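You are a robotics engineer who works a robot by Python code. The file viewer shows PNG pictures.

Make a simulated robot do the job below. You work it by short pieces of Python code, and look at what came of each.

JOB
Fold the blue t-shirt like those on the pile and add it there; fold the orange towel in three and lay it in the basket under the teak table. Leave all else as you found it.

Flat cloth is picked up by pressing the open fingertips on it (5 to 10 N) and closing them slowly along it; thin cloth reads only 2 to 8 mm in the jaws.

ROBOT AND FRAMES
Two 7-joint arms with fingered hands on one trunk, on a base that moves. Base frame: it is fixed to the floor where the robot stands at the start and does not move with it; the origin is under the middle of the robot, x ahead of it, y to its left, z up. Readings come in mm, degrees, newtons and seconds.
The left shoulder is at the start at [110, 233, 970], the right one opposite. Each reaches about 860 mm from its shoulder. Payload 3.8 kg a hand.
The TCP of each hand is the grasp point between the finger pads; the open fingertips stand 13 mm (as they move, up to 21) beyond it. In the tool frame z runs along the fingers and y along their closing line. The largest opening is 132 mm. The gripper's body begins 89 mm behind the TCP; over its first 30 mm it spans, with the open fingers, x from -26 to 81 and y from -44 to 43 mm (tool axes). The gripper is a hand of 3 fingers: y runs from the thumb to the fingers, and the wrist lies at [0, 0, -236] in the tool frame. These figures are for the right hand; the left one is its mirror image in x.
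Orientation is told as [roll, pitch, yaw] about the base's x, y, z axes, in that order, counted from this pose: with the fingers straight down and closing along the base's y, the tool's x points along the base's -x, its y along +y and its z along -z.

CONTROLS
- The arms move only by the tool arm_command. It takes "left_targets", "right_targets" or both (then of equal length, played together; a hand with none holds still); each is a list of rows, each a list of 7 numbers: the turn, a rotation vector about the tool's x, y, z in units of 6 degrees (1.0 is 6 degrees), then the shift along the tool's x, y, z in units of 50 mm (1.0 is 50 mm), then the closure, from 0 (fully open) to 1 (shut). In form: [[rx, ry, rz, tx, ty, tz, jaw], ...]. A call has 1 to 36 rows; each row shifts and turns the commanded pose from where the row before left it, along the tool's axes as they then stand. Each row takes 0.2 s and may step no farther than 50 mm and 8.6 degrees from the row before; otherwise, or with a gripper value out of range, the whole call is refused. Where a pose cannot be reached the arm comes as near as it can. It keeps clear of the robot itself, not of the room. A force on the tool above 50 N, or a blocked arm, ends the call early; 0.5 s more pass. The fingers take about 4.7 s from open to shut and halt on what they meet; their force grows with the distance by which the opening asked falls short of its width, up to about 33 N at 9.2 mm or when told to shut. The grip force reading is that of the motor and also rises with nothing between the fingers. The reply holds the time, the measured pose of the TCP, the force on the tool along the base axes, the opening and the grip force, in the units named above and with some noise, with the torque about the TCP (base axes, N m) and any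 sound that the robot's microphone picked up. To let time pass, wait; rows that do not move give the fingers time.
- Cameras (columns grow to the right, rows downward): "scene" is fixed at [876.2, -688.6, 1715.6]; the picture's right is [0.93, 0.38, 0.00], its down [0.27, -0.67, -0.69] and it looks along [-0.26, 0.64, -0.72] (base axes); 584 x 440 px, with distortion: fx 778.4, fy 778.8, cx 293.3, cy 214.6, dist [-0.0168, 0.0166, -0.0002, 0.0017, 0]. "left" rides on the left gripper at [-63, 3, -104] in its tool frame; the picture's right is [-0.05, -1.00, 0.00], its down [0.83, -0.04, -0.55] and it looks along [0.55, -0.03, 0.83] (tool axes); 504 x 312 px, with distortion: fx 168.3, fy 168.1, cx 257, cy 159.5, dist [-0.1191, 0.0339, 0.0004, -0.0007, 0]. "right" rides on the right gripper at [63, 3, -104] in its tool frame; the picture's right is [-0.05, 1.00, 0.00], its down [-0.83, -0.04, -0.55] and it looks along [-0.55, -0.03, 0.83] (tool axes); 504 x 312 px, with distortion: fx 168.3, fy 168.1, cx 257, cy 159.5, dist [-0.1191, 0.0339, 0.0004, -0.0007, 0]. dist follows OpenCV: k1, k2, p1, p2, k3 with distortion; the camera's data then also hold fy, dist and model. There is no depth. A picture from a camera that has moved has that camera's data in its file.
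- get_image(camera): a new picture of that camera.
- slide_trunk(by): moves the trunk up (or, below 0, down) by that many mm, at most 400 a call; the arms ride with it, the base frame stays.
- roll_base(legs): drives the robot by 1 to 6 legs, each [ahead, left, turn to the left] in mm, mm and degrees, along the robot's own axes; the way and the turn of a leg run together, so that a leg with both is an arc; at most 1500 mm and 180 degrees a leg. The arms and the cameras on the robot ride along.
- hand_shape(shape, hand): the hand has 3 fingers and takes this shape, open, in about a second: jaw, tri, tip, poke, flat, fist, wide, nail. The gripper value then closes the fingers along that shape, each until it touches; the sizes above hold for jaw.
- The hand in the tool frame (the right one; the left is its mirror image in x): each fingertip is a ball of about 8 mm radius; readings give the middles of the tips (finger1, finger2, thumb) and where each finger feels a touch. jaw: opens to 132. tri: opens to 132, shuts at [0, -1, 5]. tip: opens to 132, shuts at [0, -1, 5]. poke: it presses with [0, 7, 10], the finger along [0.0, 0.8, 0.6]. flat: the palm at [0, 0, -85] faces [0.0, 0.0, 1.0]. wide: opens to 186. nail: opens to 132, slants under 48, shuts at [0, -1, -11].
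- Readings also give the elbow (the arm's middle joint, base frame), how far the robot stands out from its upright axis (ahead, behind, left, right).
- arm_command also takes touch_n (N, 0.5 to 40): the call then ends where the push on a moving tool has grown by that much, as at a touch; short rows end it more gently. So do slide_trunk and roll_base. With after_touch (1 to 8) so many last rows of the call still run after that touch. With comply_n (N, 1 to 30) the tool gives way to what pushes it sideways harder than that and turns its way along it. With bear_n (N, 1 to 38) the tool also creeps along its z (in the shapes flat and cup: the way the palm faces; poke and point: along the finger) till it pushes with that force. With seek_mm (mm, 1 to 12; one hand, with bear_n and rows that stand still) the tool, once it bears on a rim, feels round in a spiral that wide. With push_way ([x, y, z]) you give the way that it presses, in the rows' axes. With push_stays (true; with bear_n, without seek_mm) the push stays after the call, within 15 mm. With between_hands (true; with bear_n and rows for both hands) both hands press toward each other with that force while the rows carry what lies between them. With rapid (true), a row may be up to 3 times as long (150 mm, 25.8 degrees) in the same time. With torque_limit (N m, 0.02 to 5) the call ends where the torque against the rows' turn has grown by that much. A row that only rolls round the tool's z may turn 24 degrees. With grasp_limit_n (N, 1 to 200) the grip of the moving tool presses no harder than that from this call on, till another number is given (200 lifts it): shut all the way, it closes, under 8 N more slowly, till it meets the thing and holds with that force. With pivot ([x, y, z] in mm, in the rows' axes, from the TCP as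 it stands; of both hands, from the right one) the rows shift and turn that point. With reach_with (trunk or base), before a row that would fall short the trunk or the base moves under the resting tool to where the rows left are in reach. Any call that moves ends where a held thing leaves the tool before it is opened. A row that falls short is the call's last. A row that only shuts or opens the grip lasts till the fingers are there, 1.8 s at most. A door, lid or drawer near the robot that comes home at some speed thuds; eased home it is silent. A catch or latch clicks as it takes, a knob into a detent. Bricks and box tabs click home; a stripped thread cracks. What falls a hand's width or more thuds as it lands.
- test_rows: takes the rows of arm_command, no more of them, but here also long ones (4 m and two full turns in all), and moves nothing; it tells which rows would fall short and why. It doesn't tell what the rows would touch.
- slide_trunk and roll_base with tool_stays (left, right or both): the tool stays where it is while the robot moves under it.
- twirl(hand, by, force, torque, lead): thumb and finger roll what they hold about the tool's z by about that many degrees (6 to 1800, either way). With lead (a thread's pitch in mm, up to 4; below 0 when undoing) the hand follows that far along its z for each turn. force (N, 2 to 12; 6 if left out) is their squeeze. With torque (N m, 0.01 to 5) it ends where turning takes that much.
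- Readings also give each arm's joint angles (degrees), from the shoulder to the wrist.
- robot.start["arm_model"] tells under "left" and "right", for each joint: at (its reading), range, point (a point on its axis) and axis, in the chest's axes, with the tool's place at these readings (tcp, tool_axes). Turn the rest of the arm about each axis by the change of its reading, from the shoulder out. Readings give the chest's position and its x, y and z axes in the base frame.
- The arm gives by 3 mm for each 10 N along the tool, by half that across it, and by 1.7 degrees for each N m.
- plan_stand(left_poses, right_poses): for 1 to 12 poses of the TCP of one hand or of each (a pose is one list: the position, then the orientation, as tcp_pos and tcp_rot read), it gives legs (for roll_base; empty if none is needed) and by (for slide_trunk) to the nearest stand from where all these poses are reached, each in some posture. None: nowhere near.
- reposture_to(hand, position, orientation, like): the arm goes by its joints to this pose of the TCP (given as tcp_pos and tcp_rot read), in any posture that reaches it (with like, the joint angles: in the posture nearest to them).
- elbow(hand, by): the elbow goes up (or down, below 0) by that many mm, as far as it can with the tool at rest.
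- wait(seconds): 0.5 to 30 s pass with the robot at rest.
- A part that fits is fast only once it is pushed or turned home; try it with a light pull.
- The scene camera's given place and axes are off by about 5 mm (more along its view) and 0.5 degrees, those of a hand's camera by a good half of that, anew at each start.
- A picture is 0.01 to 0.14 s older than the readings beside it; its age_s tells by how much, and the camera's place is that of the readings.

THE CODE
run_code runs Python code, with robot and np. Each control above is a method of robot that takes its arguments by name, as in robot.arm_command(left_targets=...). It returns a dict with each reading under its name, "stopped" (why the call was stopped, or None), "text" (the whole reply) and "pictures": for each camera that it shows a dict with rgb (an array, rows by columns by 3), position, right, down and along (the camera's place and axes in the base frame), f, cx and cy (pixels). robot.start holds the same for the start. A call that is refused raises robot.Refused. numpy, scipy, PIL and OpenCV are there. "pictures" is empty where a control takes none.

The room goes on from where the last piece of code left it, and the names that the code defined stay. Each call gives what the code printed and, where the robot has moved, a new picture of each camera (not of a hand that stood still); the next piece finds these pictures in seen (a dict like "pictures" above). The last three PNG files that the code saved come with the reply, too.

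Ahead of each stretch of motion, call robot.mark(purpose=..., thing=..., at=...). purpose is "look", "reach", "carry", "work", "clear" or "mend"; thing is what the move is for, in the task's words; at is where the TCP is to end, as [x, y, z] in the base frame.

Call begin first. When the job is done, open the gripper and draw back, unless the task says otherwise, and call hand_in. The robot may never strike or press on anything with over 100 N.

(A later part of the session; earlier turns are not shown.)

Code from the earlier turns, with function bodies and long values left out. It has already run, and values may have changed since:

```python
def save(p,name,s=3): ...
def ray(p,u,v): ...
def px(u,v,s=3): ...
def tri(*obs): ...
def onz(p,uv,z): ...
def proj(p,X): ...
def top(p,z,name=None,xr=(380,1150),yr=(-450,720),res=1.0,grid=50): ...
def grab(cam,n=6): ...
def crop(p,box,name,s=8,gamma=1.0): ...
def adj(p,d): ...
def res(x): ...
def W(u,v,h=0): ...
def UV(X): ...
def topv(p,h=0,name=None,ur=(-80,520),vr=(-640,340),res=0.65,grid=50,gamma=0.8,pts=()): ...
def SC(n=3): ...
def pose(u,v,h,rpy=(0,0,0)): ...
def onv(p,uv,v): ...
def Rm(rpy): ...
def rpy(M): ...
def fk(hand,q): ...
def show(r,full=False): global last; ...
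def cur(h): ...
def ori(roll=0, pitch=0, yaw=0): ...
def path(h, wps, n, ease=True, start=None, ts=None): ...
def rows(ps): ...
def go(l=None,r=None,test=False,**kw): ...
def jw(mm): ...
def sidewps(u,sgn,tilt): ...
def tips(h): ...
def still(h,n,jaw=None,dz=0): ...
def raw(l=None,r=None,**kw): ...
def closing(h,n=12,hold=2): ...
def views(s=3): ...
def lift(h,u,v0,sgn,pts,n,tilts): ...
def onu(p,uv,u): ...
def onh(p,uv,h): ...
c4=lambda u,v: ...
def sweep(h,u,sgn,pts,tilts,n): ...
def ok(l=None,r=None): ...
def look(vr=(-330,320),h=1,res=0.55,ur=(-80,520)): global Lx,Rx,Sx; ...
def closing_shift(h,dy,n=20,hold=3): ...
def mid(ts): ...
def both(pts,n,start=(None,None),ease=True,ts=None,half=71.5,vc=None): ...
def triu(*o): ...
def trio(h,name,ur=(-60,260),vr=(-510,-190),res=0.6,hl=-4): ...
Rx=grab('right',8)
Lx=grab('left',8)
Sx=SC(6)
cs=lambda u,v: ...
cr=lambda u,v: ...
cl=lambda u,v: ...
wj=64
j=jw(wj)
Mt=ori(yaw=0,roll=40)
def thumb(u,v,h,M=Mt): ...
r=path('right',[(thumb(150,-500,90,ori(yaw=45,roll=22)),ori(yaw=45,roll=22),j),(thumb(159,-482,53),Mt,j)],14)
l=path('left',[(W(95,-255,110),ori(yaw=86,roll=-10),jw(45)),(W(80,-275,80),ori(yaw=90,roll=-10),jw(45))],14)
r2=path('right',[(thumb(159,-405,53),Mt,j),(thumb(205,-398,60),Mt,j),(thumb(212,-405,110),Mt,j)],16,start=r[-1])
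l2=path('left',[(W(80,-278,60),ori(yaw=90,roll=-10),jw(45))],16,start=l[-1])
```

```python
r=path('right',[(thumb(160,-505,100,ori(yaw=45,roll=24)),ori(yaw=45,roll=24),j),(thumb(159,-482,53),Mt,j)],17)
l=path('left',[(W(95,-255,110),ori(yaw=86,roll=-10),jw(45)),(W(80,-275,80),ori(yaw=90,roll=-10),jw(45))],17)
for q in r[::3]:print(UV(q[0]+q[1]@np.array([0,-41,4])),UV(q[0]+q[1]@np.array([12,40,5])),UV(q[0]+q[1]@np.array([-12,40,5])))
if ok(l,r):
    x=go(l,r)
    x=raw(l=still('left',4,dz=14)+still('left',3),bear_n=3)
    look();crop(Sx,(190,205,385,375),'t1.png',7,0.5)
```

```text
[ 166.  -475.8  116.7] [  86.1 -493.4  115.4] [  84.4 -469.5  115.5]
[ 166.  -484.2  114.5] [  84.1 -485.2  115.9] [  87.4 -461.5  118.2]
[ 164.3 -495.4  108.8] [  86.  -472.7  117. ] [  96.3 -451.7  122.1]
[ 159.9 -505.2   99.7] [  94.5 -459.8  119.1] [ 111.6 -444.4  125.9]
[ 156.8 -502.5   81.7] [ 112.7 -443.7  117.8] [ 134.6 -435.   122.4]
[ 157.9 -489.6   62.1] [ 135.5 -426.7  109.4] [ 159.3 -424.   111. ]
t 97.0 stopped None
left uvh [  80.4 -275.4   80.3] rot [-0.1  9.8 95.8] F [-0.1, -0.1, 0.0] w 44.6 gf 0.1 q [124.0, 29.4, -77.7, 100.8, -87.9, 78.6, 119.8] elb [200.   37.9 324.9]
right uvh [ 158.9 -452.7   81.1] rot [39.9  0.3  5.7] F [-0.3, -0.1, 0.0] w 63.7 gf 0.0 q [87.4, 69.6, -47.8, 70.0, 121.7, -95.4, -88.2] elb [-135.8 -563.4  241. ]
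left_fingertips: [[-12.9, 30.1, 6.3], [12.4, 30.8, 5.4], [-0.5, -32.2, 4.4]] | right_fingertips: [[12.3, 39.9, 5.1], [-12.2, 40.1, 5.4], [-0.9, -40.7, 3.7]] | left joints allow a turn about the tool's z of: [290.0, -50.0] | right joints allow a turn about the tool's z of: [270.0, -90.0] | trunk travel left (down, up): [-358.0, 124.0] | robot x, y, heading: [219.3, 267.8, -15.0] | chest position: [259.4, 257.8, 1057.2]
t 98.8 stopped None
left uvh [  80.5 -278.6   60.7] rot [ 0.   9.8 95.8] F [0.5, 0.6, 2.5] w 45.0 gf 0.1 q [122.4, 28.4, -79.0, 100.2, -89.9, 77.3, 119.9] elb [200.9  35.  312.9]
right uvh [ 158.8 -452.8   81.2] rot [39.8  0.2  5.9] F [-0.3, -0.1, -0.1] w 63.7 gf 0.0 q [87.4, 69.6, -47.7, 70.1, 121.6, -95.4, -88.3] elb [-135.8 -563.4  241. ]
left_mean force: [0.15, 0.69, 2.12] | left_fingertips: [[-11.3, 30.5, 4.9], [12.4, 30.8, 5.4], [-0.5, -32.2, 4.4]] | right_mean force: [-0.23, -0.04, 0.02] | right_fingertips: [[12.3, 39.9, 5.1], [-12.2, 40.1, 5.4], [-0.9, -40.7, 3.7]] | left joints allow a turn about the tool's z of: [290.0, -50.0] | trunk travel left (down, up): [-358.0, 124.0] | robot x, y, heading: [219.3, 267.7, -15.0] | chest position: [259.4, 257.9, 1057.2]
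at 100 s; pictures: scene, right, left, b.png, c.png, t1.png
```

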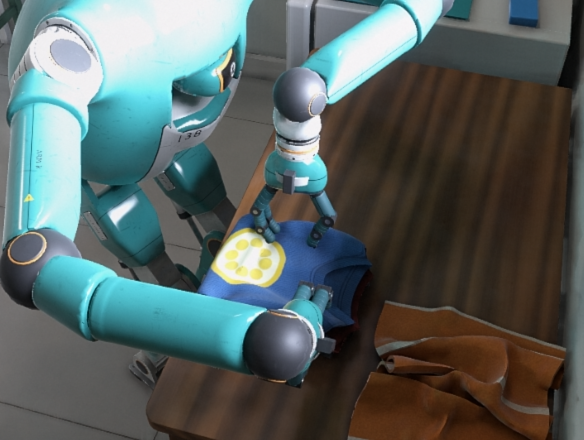

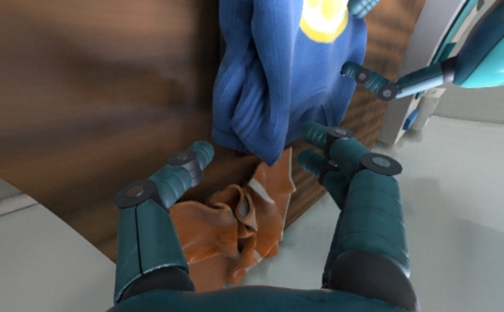

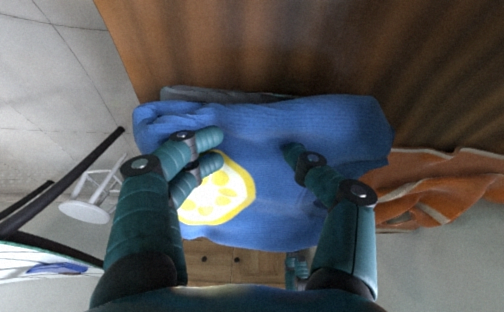

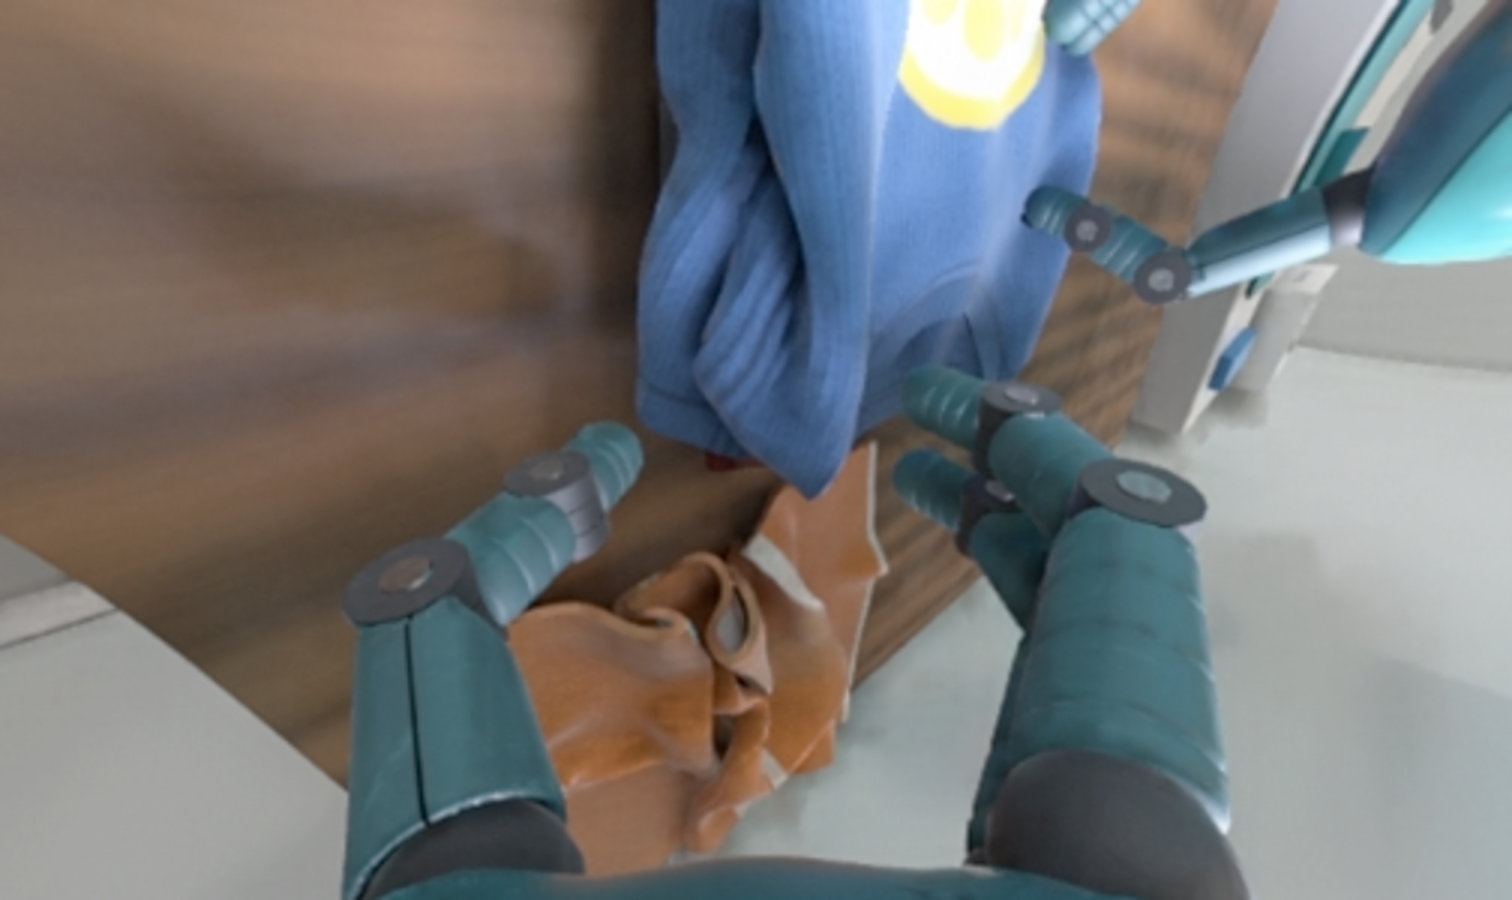

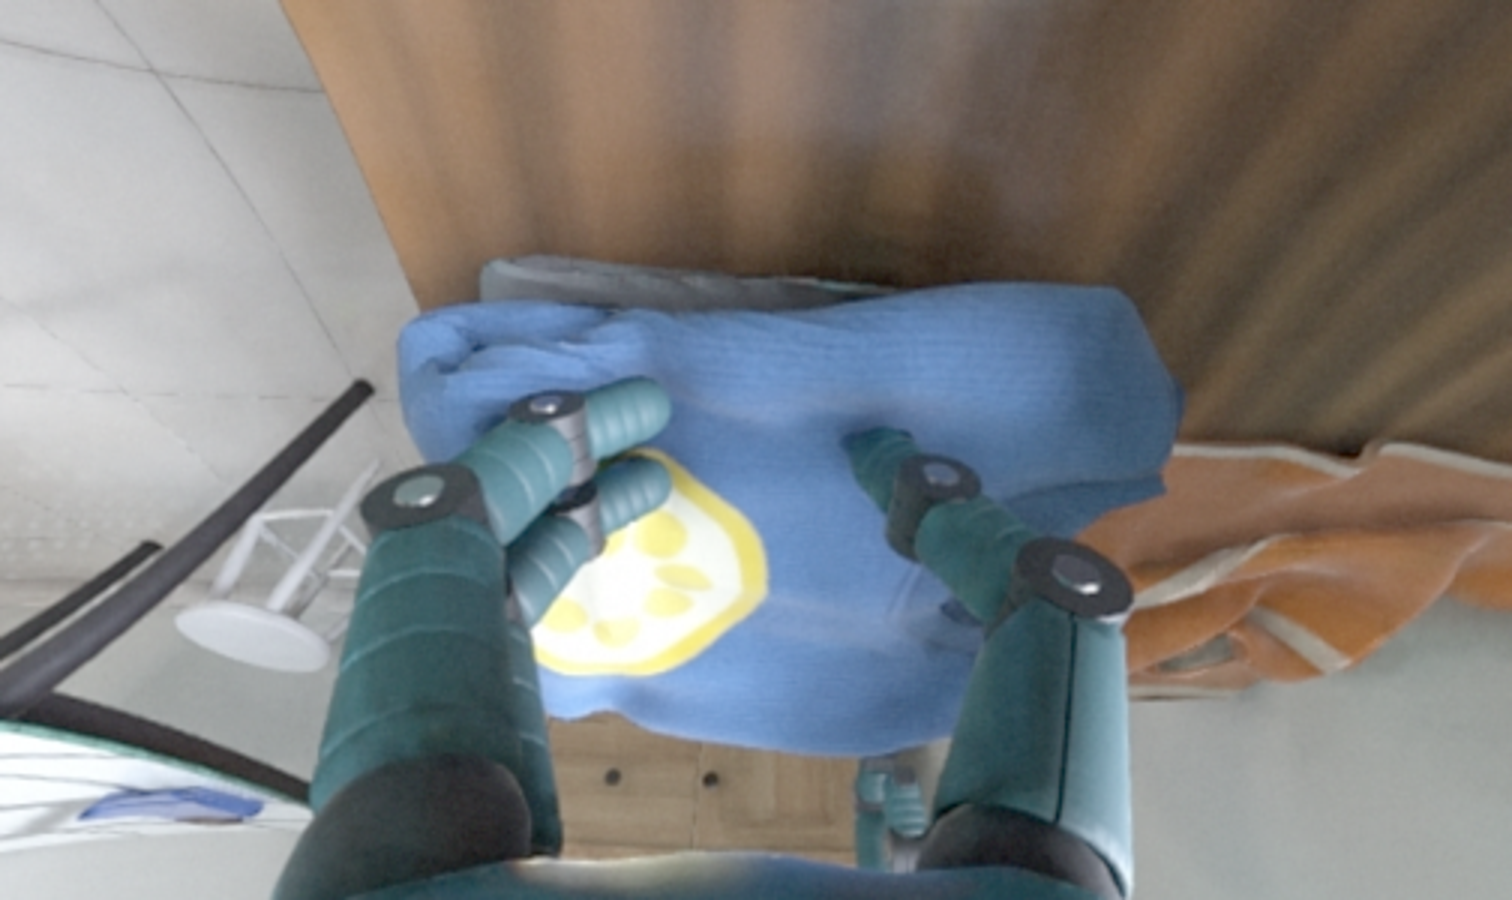

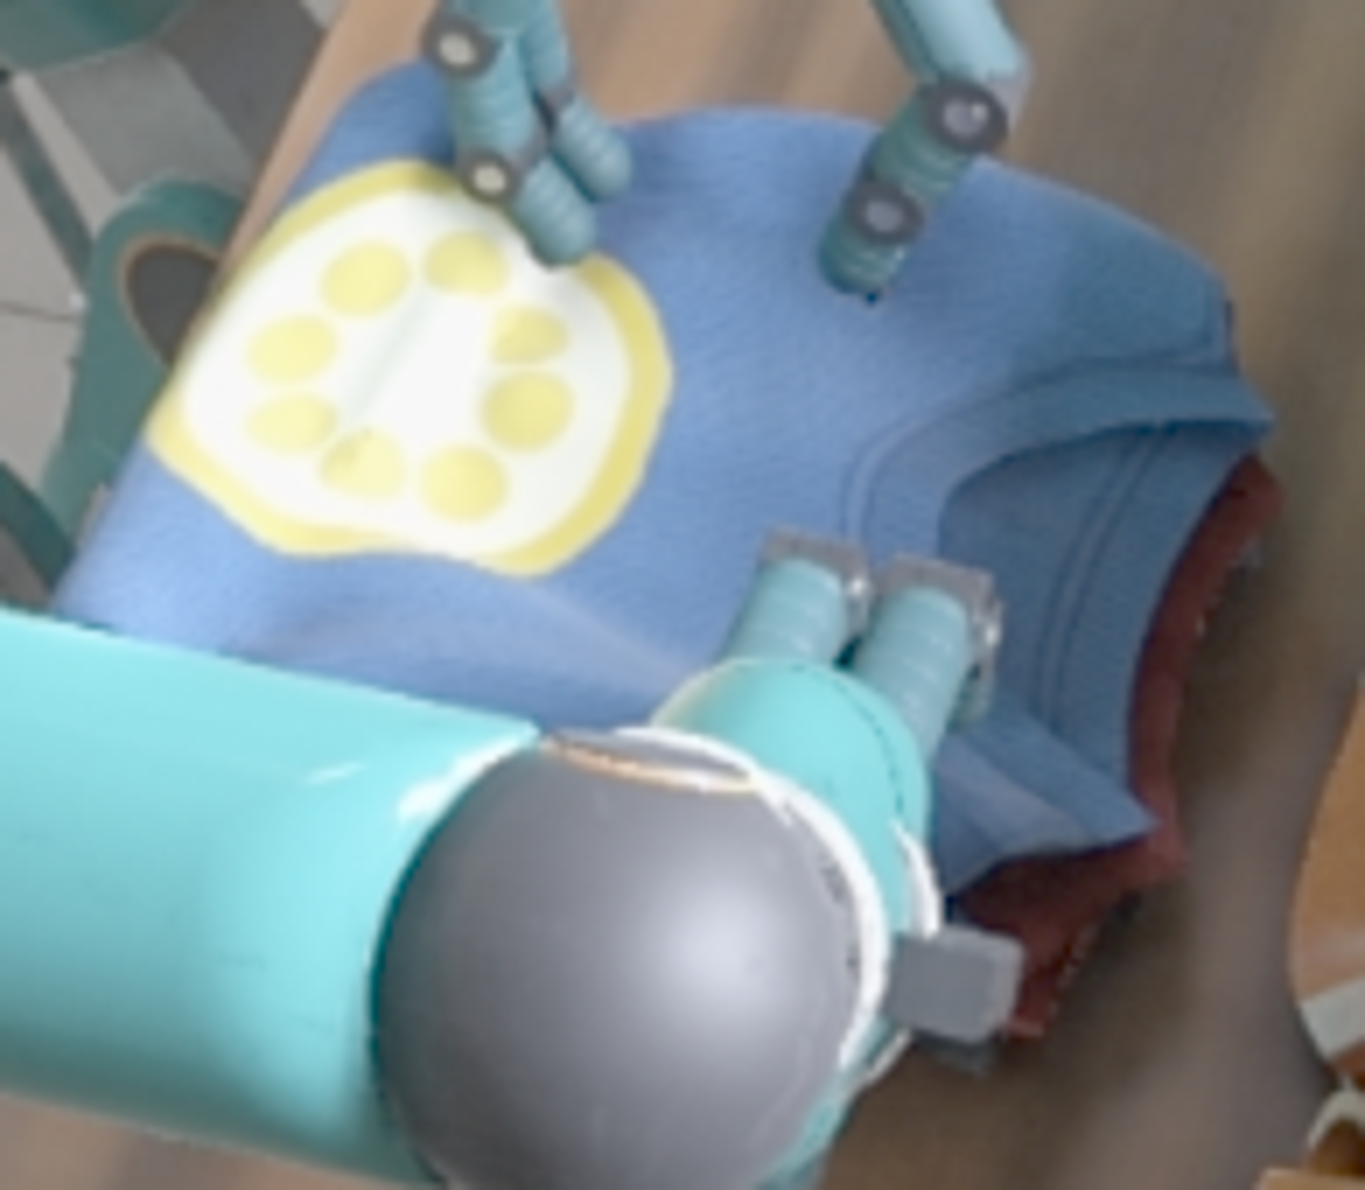

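```python
r=path('right',[(thumb(157,-455,50),Mt,j),(thumb(157,-430,51.5),Mt,j),(thumb(157,-398,52),Mt,j)],14)
if ok(None,r):
    x=go(None,r,touch_n=5)
    look();crop(Sx,(190,205,385,375),'t1.png',7,0.5)
```

```text
t 102.9 stopped stopped in row 11 (right hand): the force on the tool changed by as much as was asked; the commanded pose now lies on the row's line, as far along as the tool got
left uvh [  79.7 -278.1   61.2] rot [ 0.   9.8 95.8] F [-0.7, 1.0, 1.6] w 45.6 gf 0.1 q [122.4, 28.5, -79.0, 100.4, -89.8, 77.3, 120.0] elb [200.9  35.  312.9]
right uvh [ 157.5 -396.9   82. ] rot [39.8 -0.3  5.8] F [-0.3, -0.3, 0.0] w 62.4 gf 0.1 q [85.3, 69.7, -46.2, 82.1, 121.0, -89.0, -79.3] elb [-141.1 -564.9  235. ]
left_fingertips: [[-12.4, 30.8, 6.3], [12.4, 30.8, 5.4], [-0.5, -32.2, 4.4]] | right_fingertips: [[12.3, 39.9, 5.1], [-12.2, 40.1, 5.4], [-0.2, -40.1, 5.1]] | right joints allow a turn about the tool's z of: [280.0, -100.0] | trunk travel left (down, up): [-358.0, 123.0] | robot x, y, heading: [219.2, 267.8, -15.0] | chest position: [259.3, 257.8, 1057.2] | stopped in row 11 (right hand): the force on the tool changed by as much as was asked; the commanded pose now lies on the row's line, as far along as the tool got
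at 103 s; pictures: scene, right, b.png, c.png, t1.png
```

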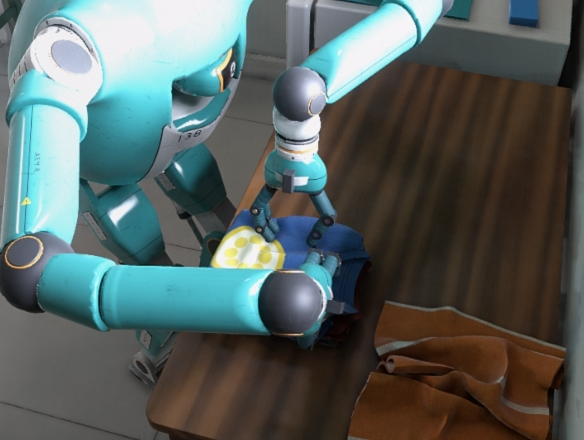

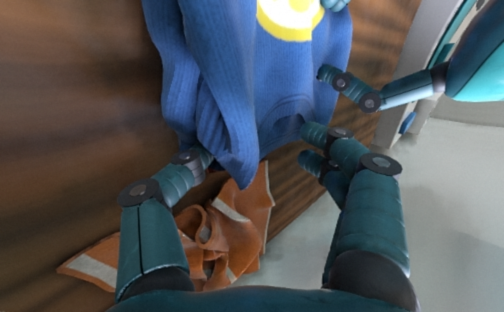

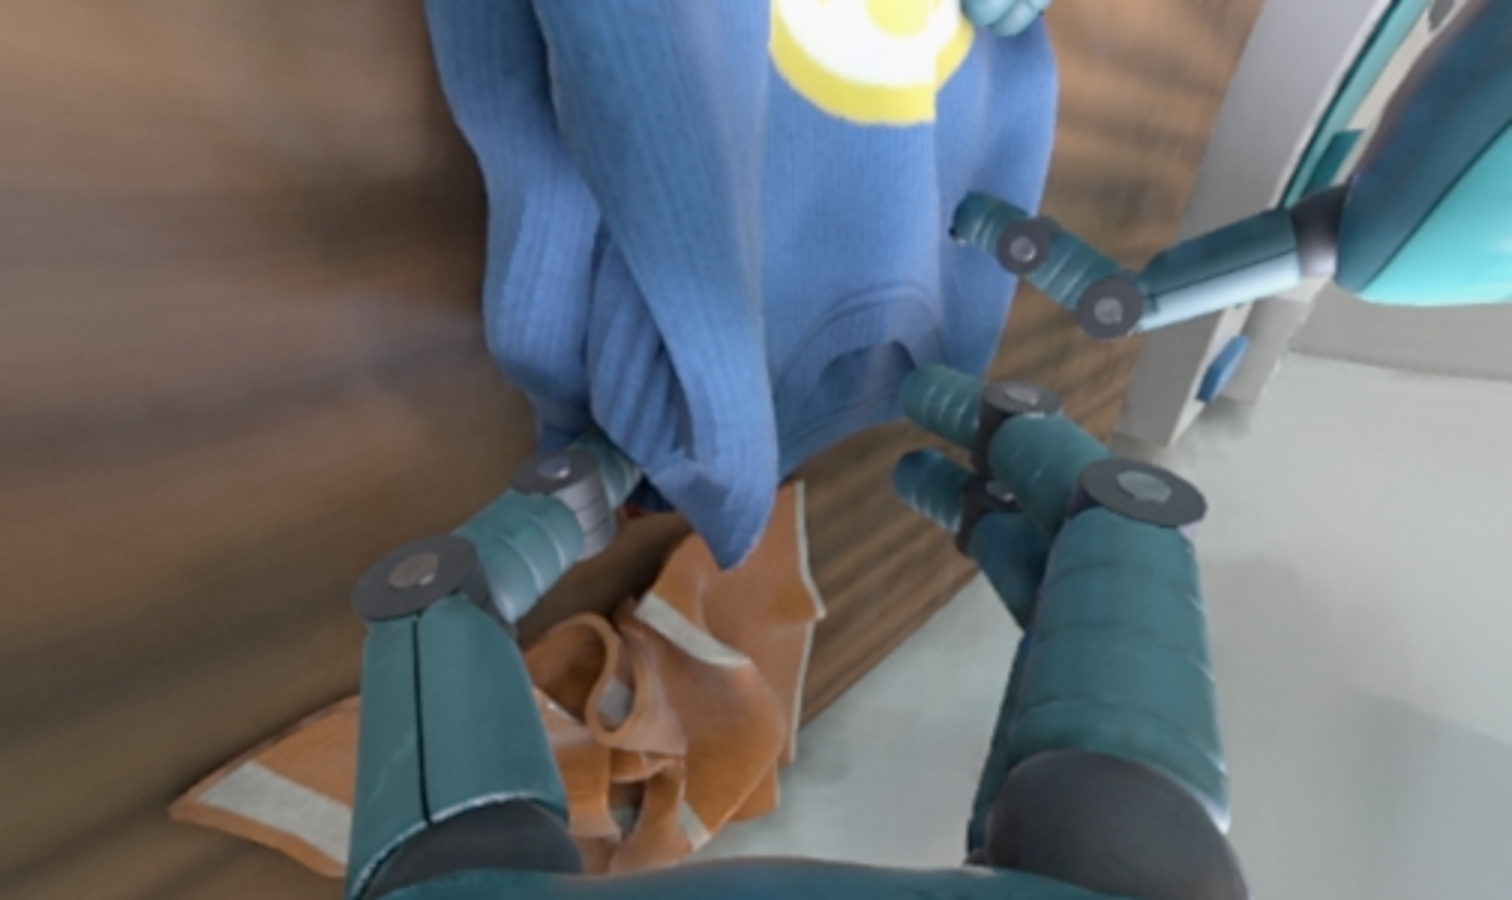

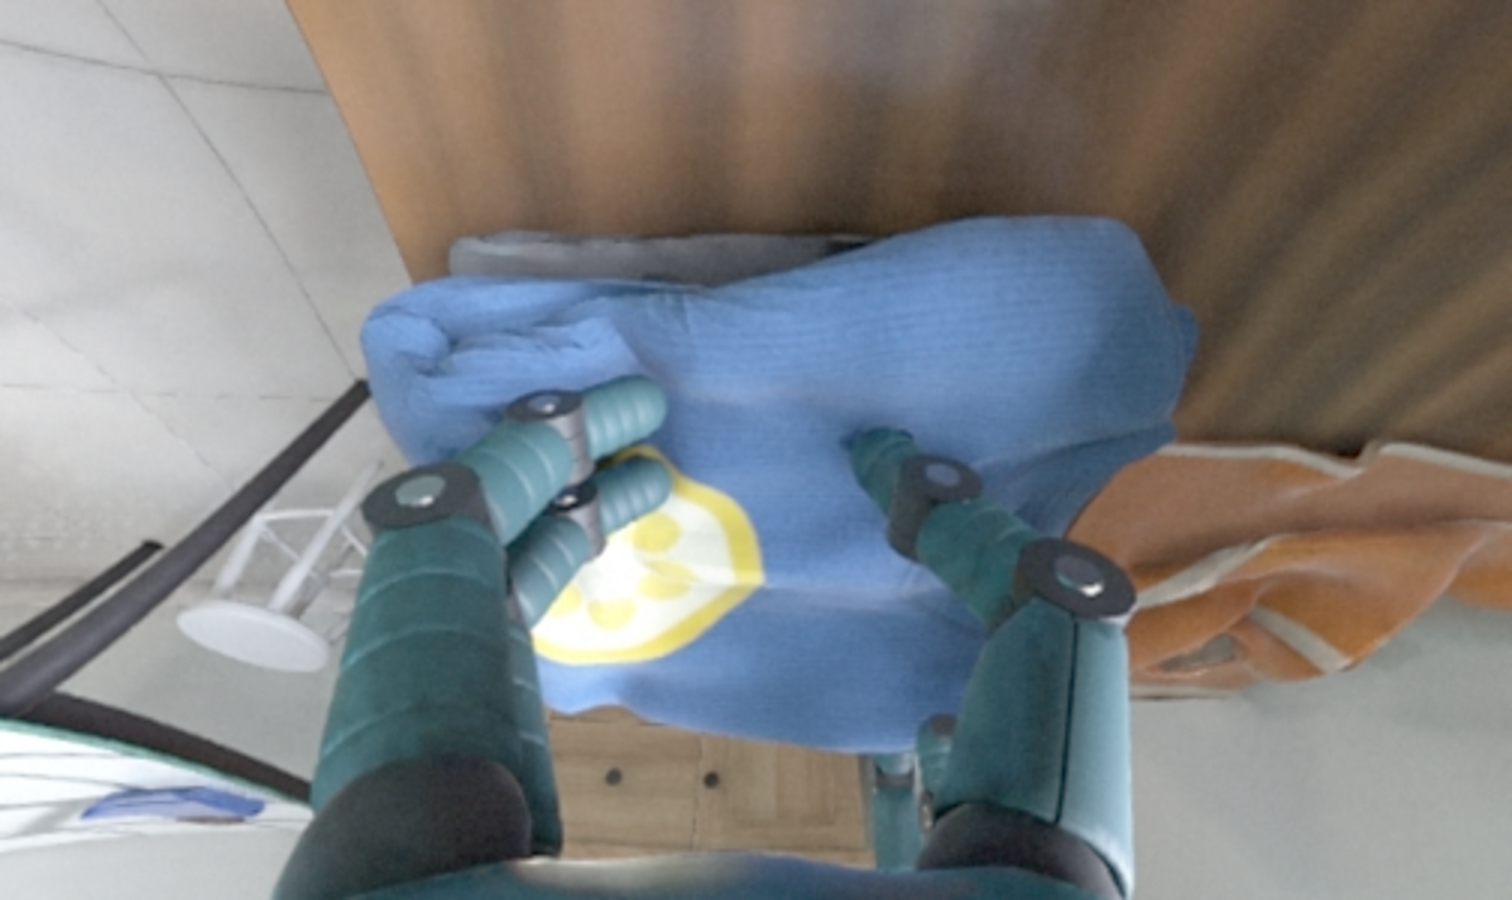

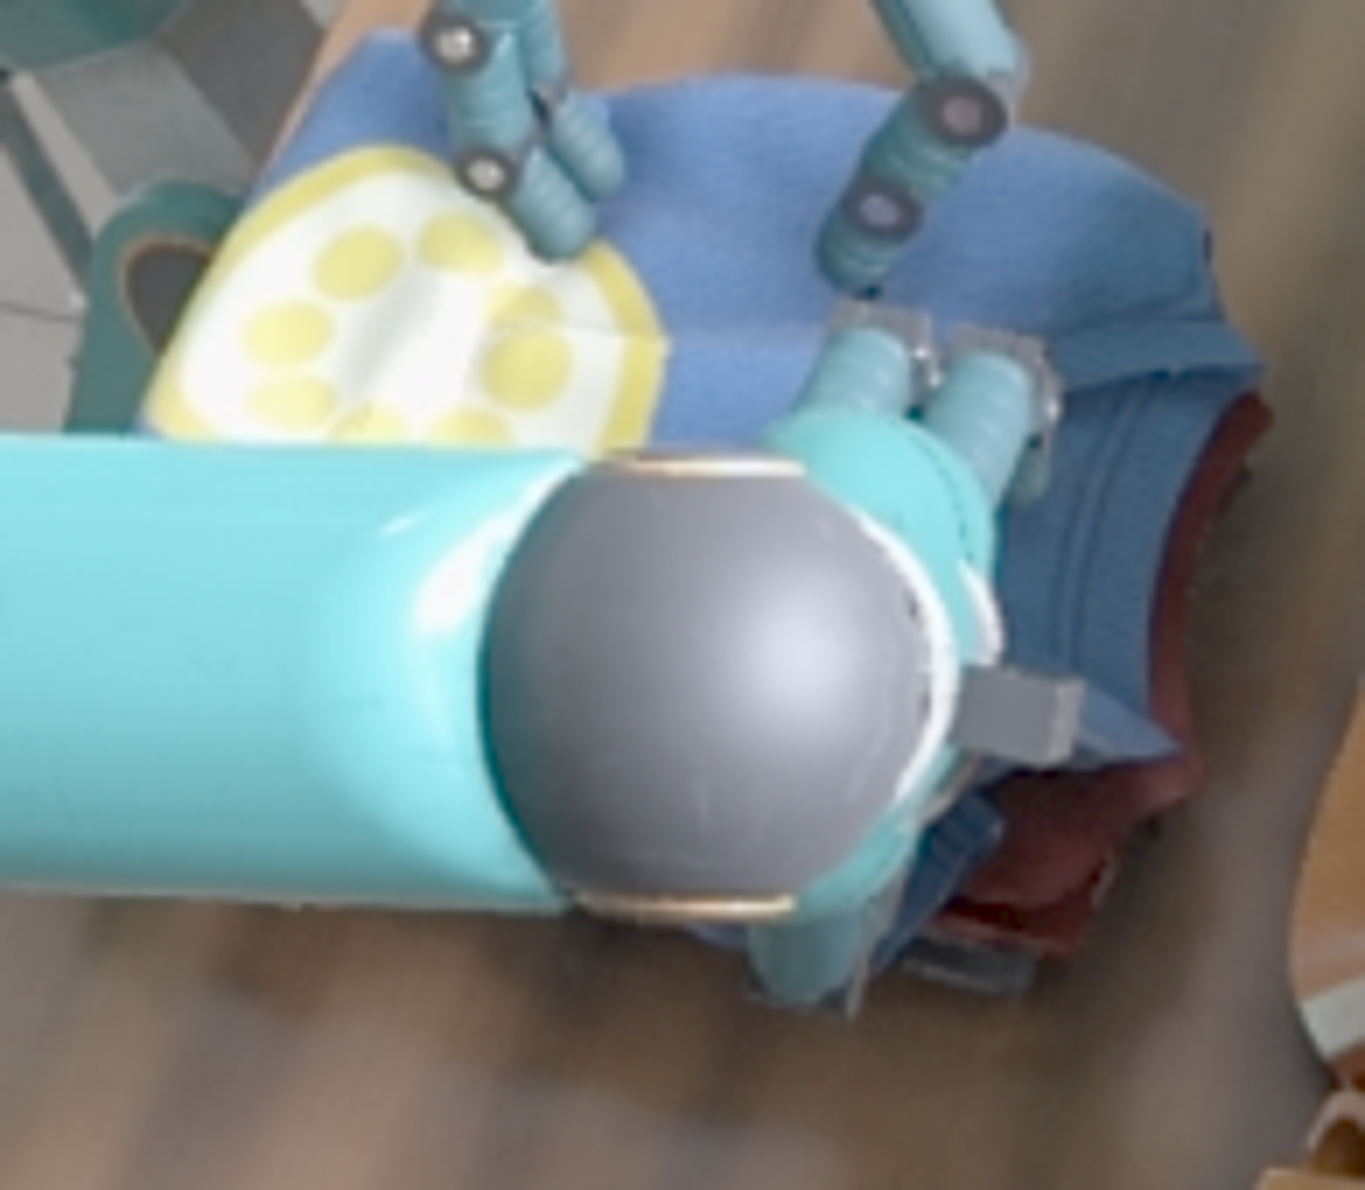

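```python
r=path('right',[(thumb(157,-424,59),Mt,j),(thumb(157,-408,59),Mt,j),(thumb(157,-378,59),Mt,j)],12)
if ok(None,r):
    x=go(None,r,touch_n=2)
    look();crop(Sx,(190,205,385,375),'t1.png',7,0.5)
```

```text
t 105.7 stopped None
left uvh [  79.9 -278.2   61.1] rot [-0.1  9.8 95.8] F [0.1, 0.5, 1.4] w 45.4 gf 0.0 q [122.4, 28.5, -79.0, 100.4, -89.9, 77.3, 120.0] elb [200.9  35.  312.9]
right uvh [ 156.1 -349.    88. ] rot [40.1  0.3  5.9] F [-0.4, -0.6, 0.4] w 63.5 gf 0.0 q [85.6, 68.1, -45.7, 89.4, 120.1, -85.5, -71.3] elb [-133.6 -560.7  231. ]
left_fingertips: [[-12.0, 30.3, 5.6], [12.4, 30.8, 5.4], [-0.5, -32.2, 4.4]] | right_fingertips: [[12.3, 39.9, 5.1], [-12.2, 40.1, 5.4], [0.1, -40.2, 4.1]] | right joints allow a turn about the tool's z of: [260.0, -100.0] | trunk travel left (down, up): [-358.0, 123.0] | robot x, y, heading: [219.3, 267.8, -15.0] | chest position: [259.4, 257.8, 1057.2]
at 106 s; pictures: scene, right, b.png, c.png, t1.png
```

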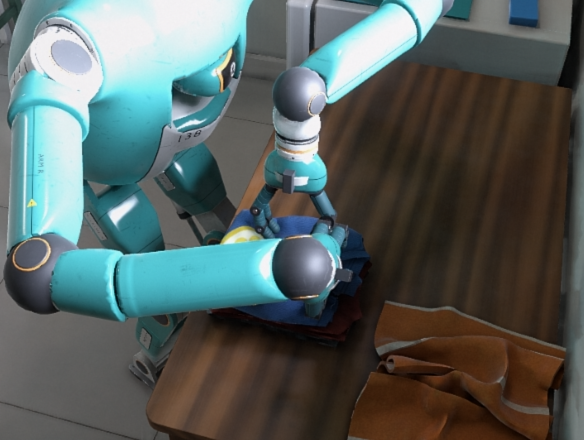

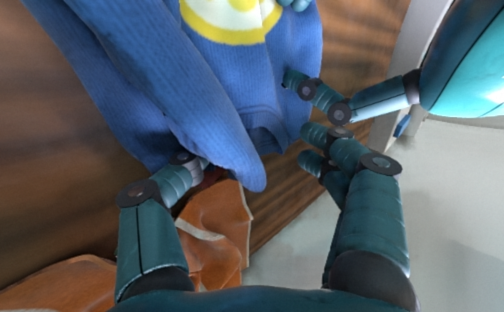

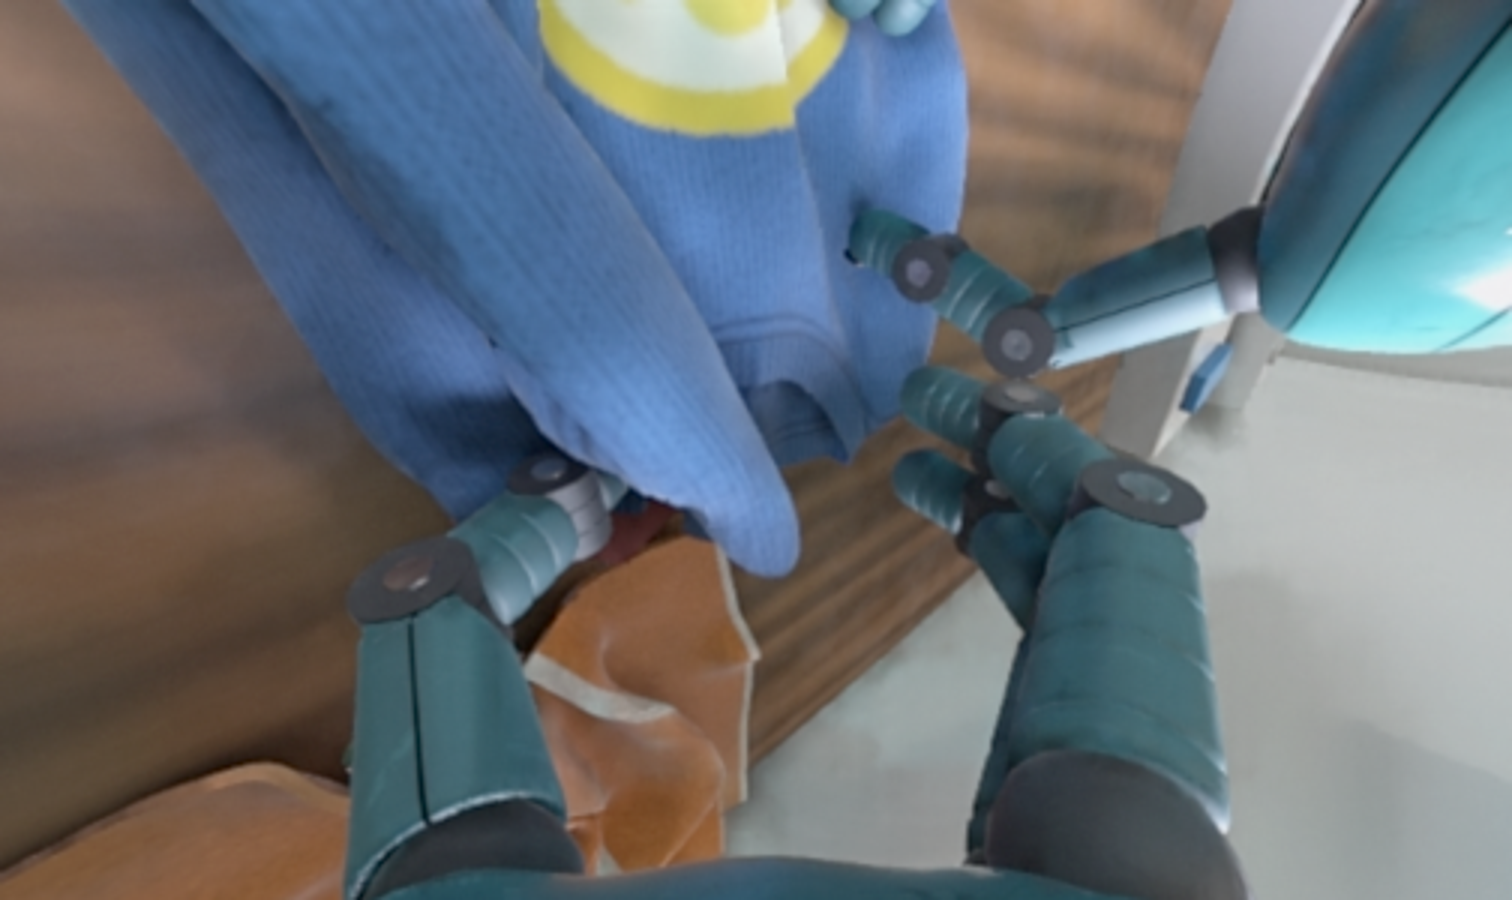

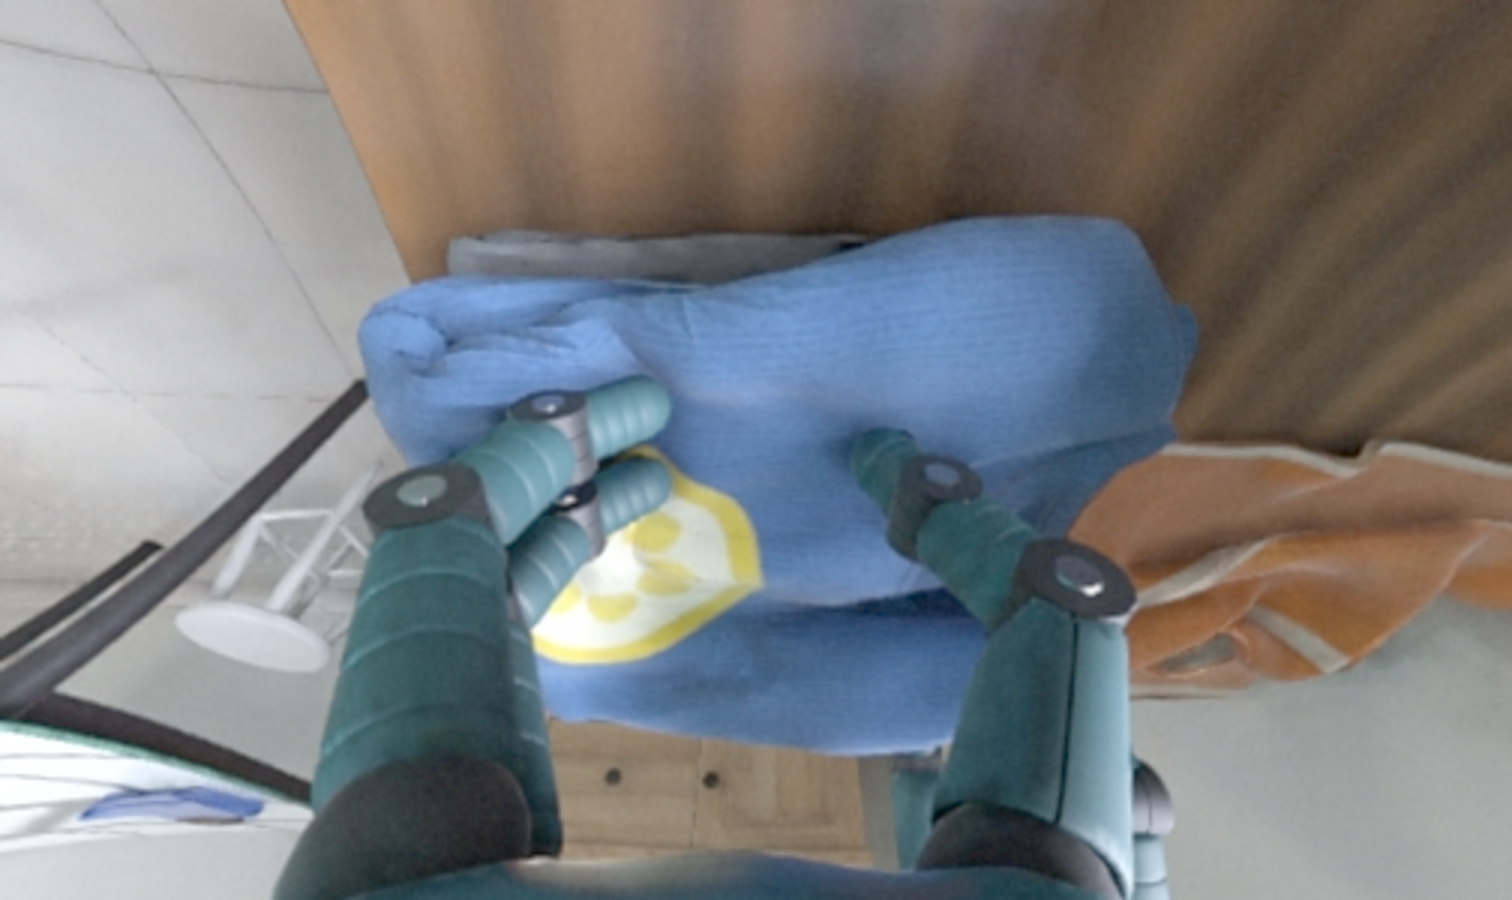

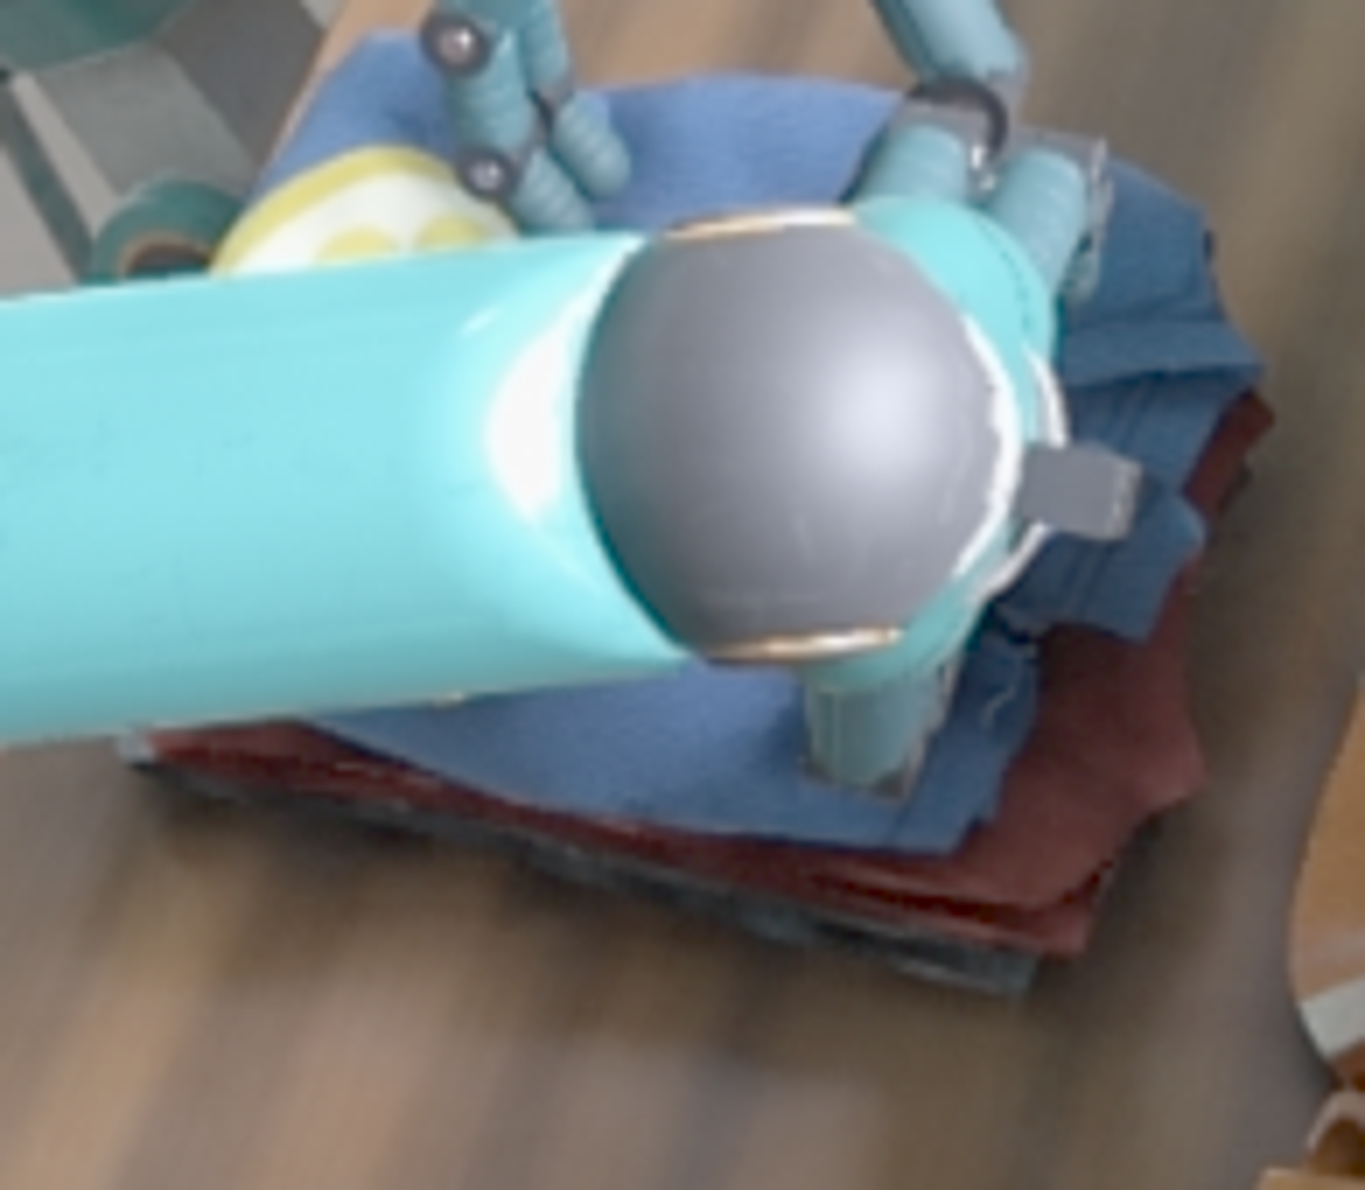

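```python
r=path('right',[(thumb(158,-385,68),Mt,j),(thumb(166,-420,72),Mt,j),(thumb(180,-462,88),Mt,j)],10)
if ok(None,r):
    x=go(None,r)
    look();crop(Sx,(190,205,385,375),'t1.png',7,0.5)
```

```text
t 108.4 stopped None
left uvh [  80.  -278.3   61.1] rot [-0.1  9.8 95.8] F [0.2, 0.7, 1.2] w 45.8 gf 0.1 q [122.3, 28.4, -79.1, 100.3, -90.0, 77.2, 120.0] elb [199.7  35.1 313.9]
right uvh [ 180.7 -433.3  117.7] rot [40.3  0.   6.2] F [-0.4, 0.0, -0.3] w 63.5 gf 0.1 q [92.3, 66.1, -46.3, 67.5, 120.6, -98.5, -84.2] elb [-111.4 -551.9  250.9]
left_fingertips: [[-11.7, 30.7, 5.2], [12.4, 30.8, 5.4], [-0.5, -32.2, 4.4]] | right_fingertips: [[12.3, 39.9, 5.1], [-12.2, 40.1, 5.4], [0.1, -40.2, 4.1]] | right joints allow a turn about the tool's z of: [270.0, -90.0] | trunk travel left (down, up): [-358.0, 123.0] | robot x, y, heading: [219.3, 267.8, -15.0] | chest position: [259.1, 257.8, 1058.2]
at 108 s; pictures: scene, right, b.png, c.png, t1.png
```

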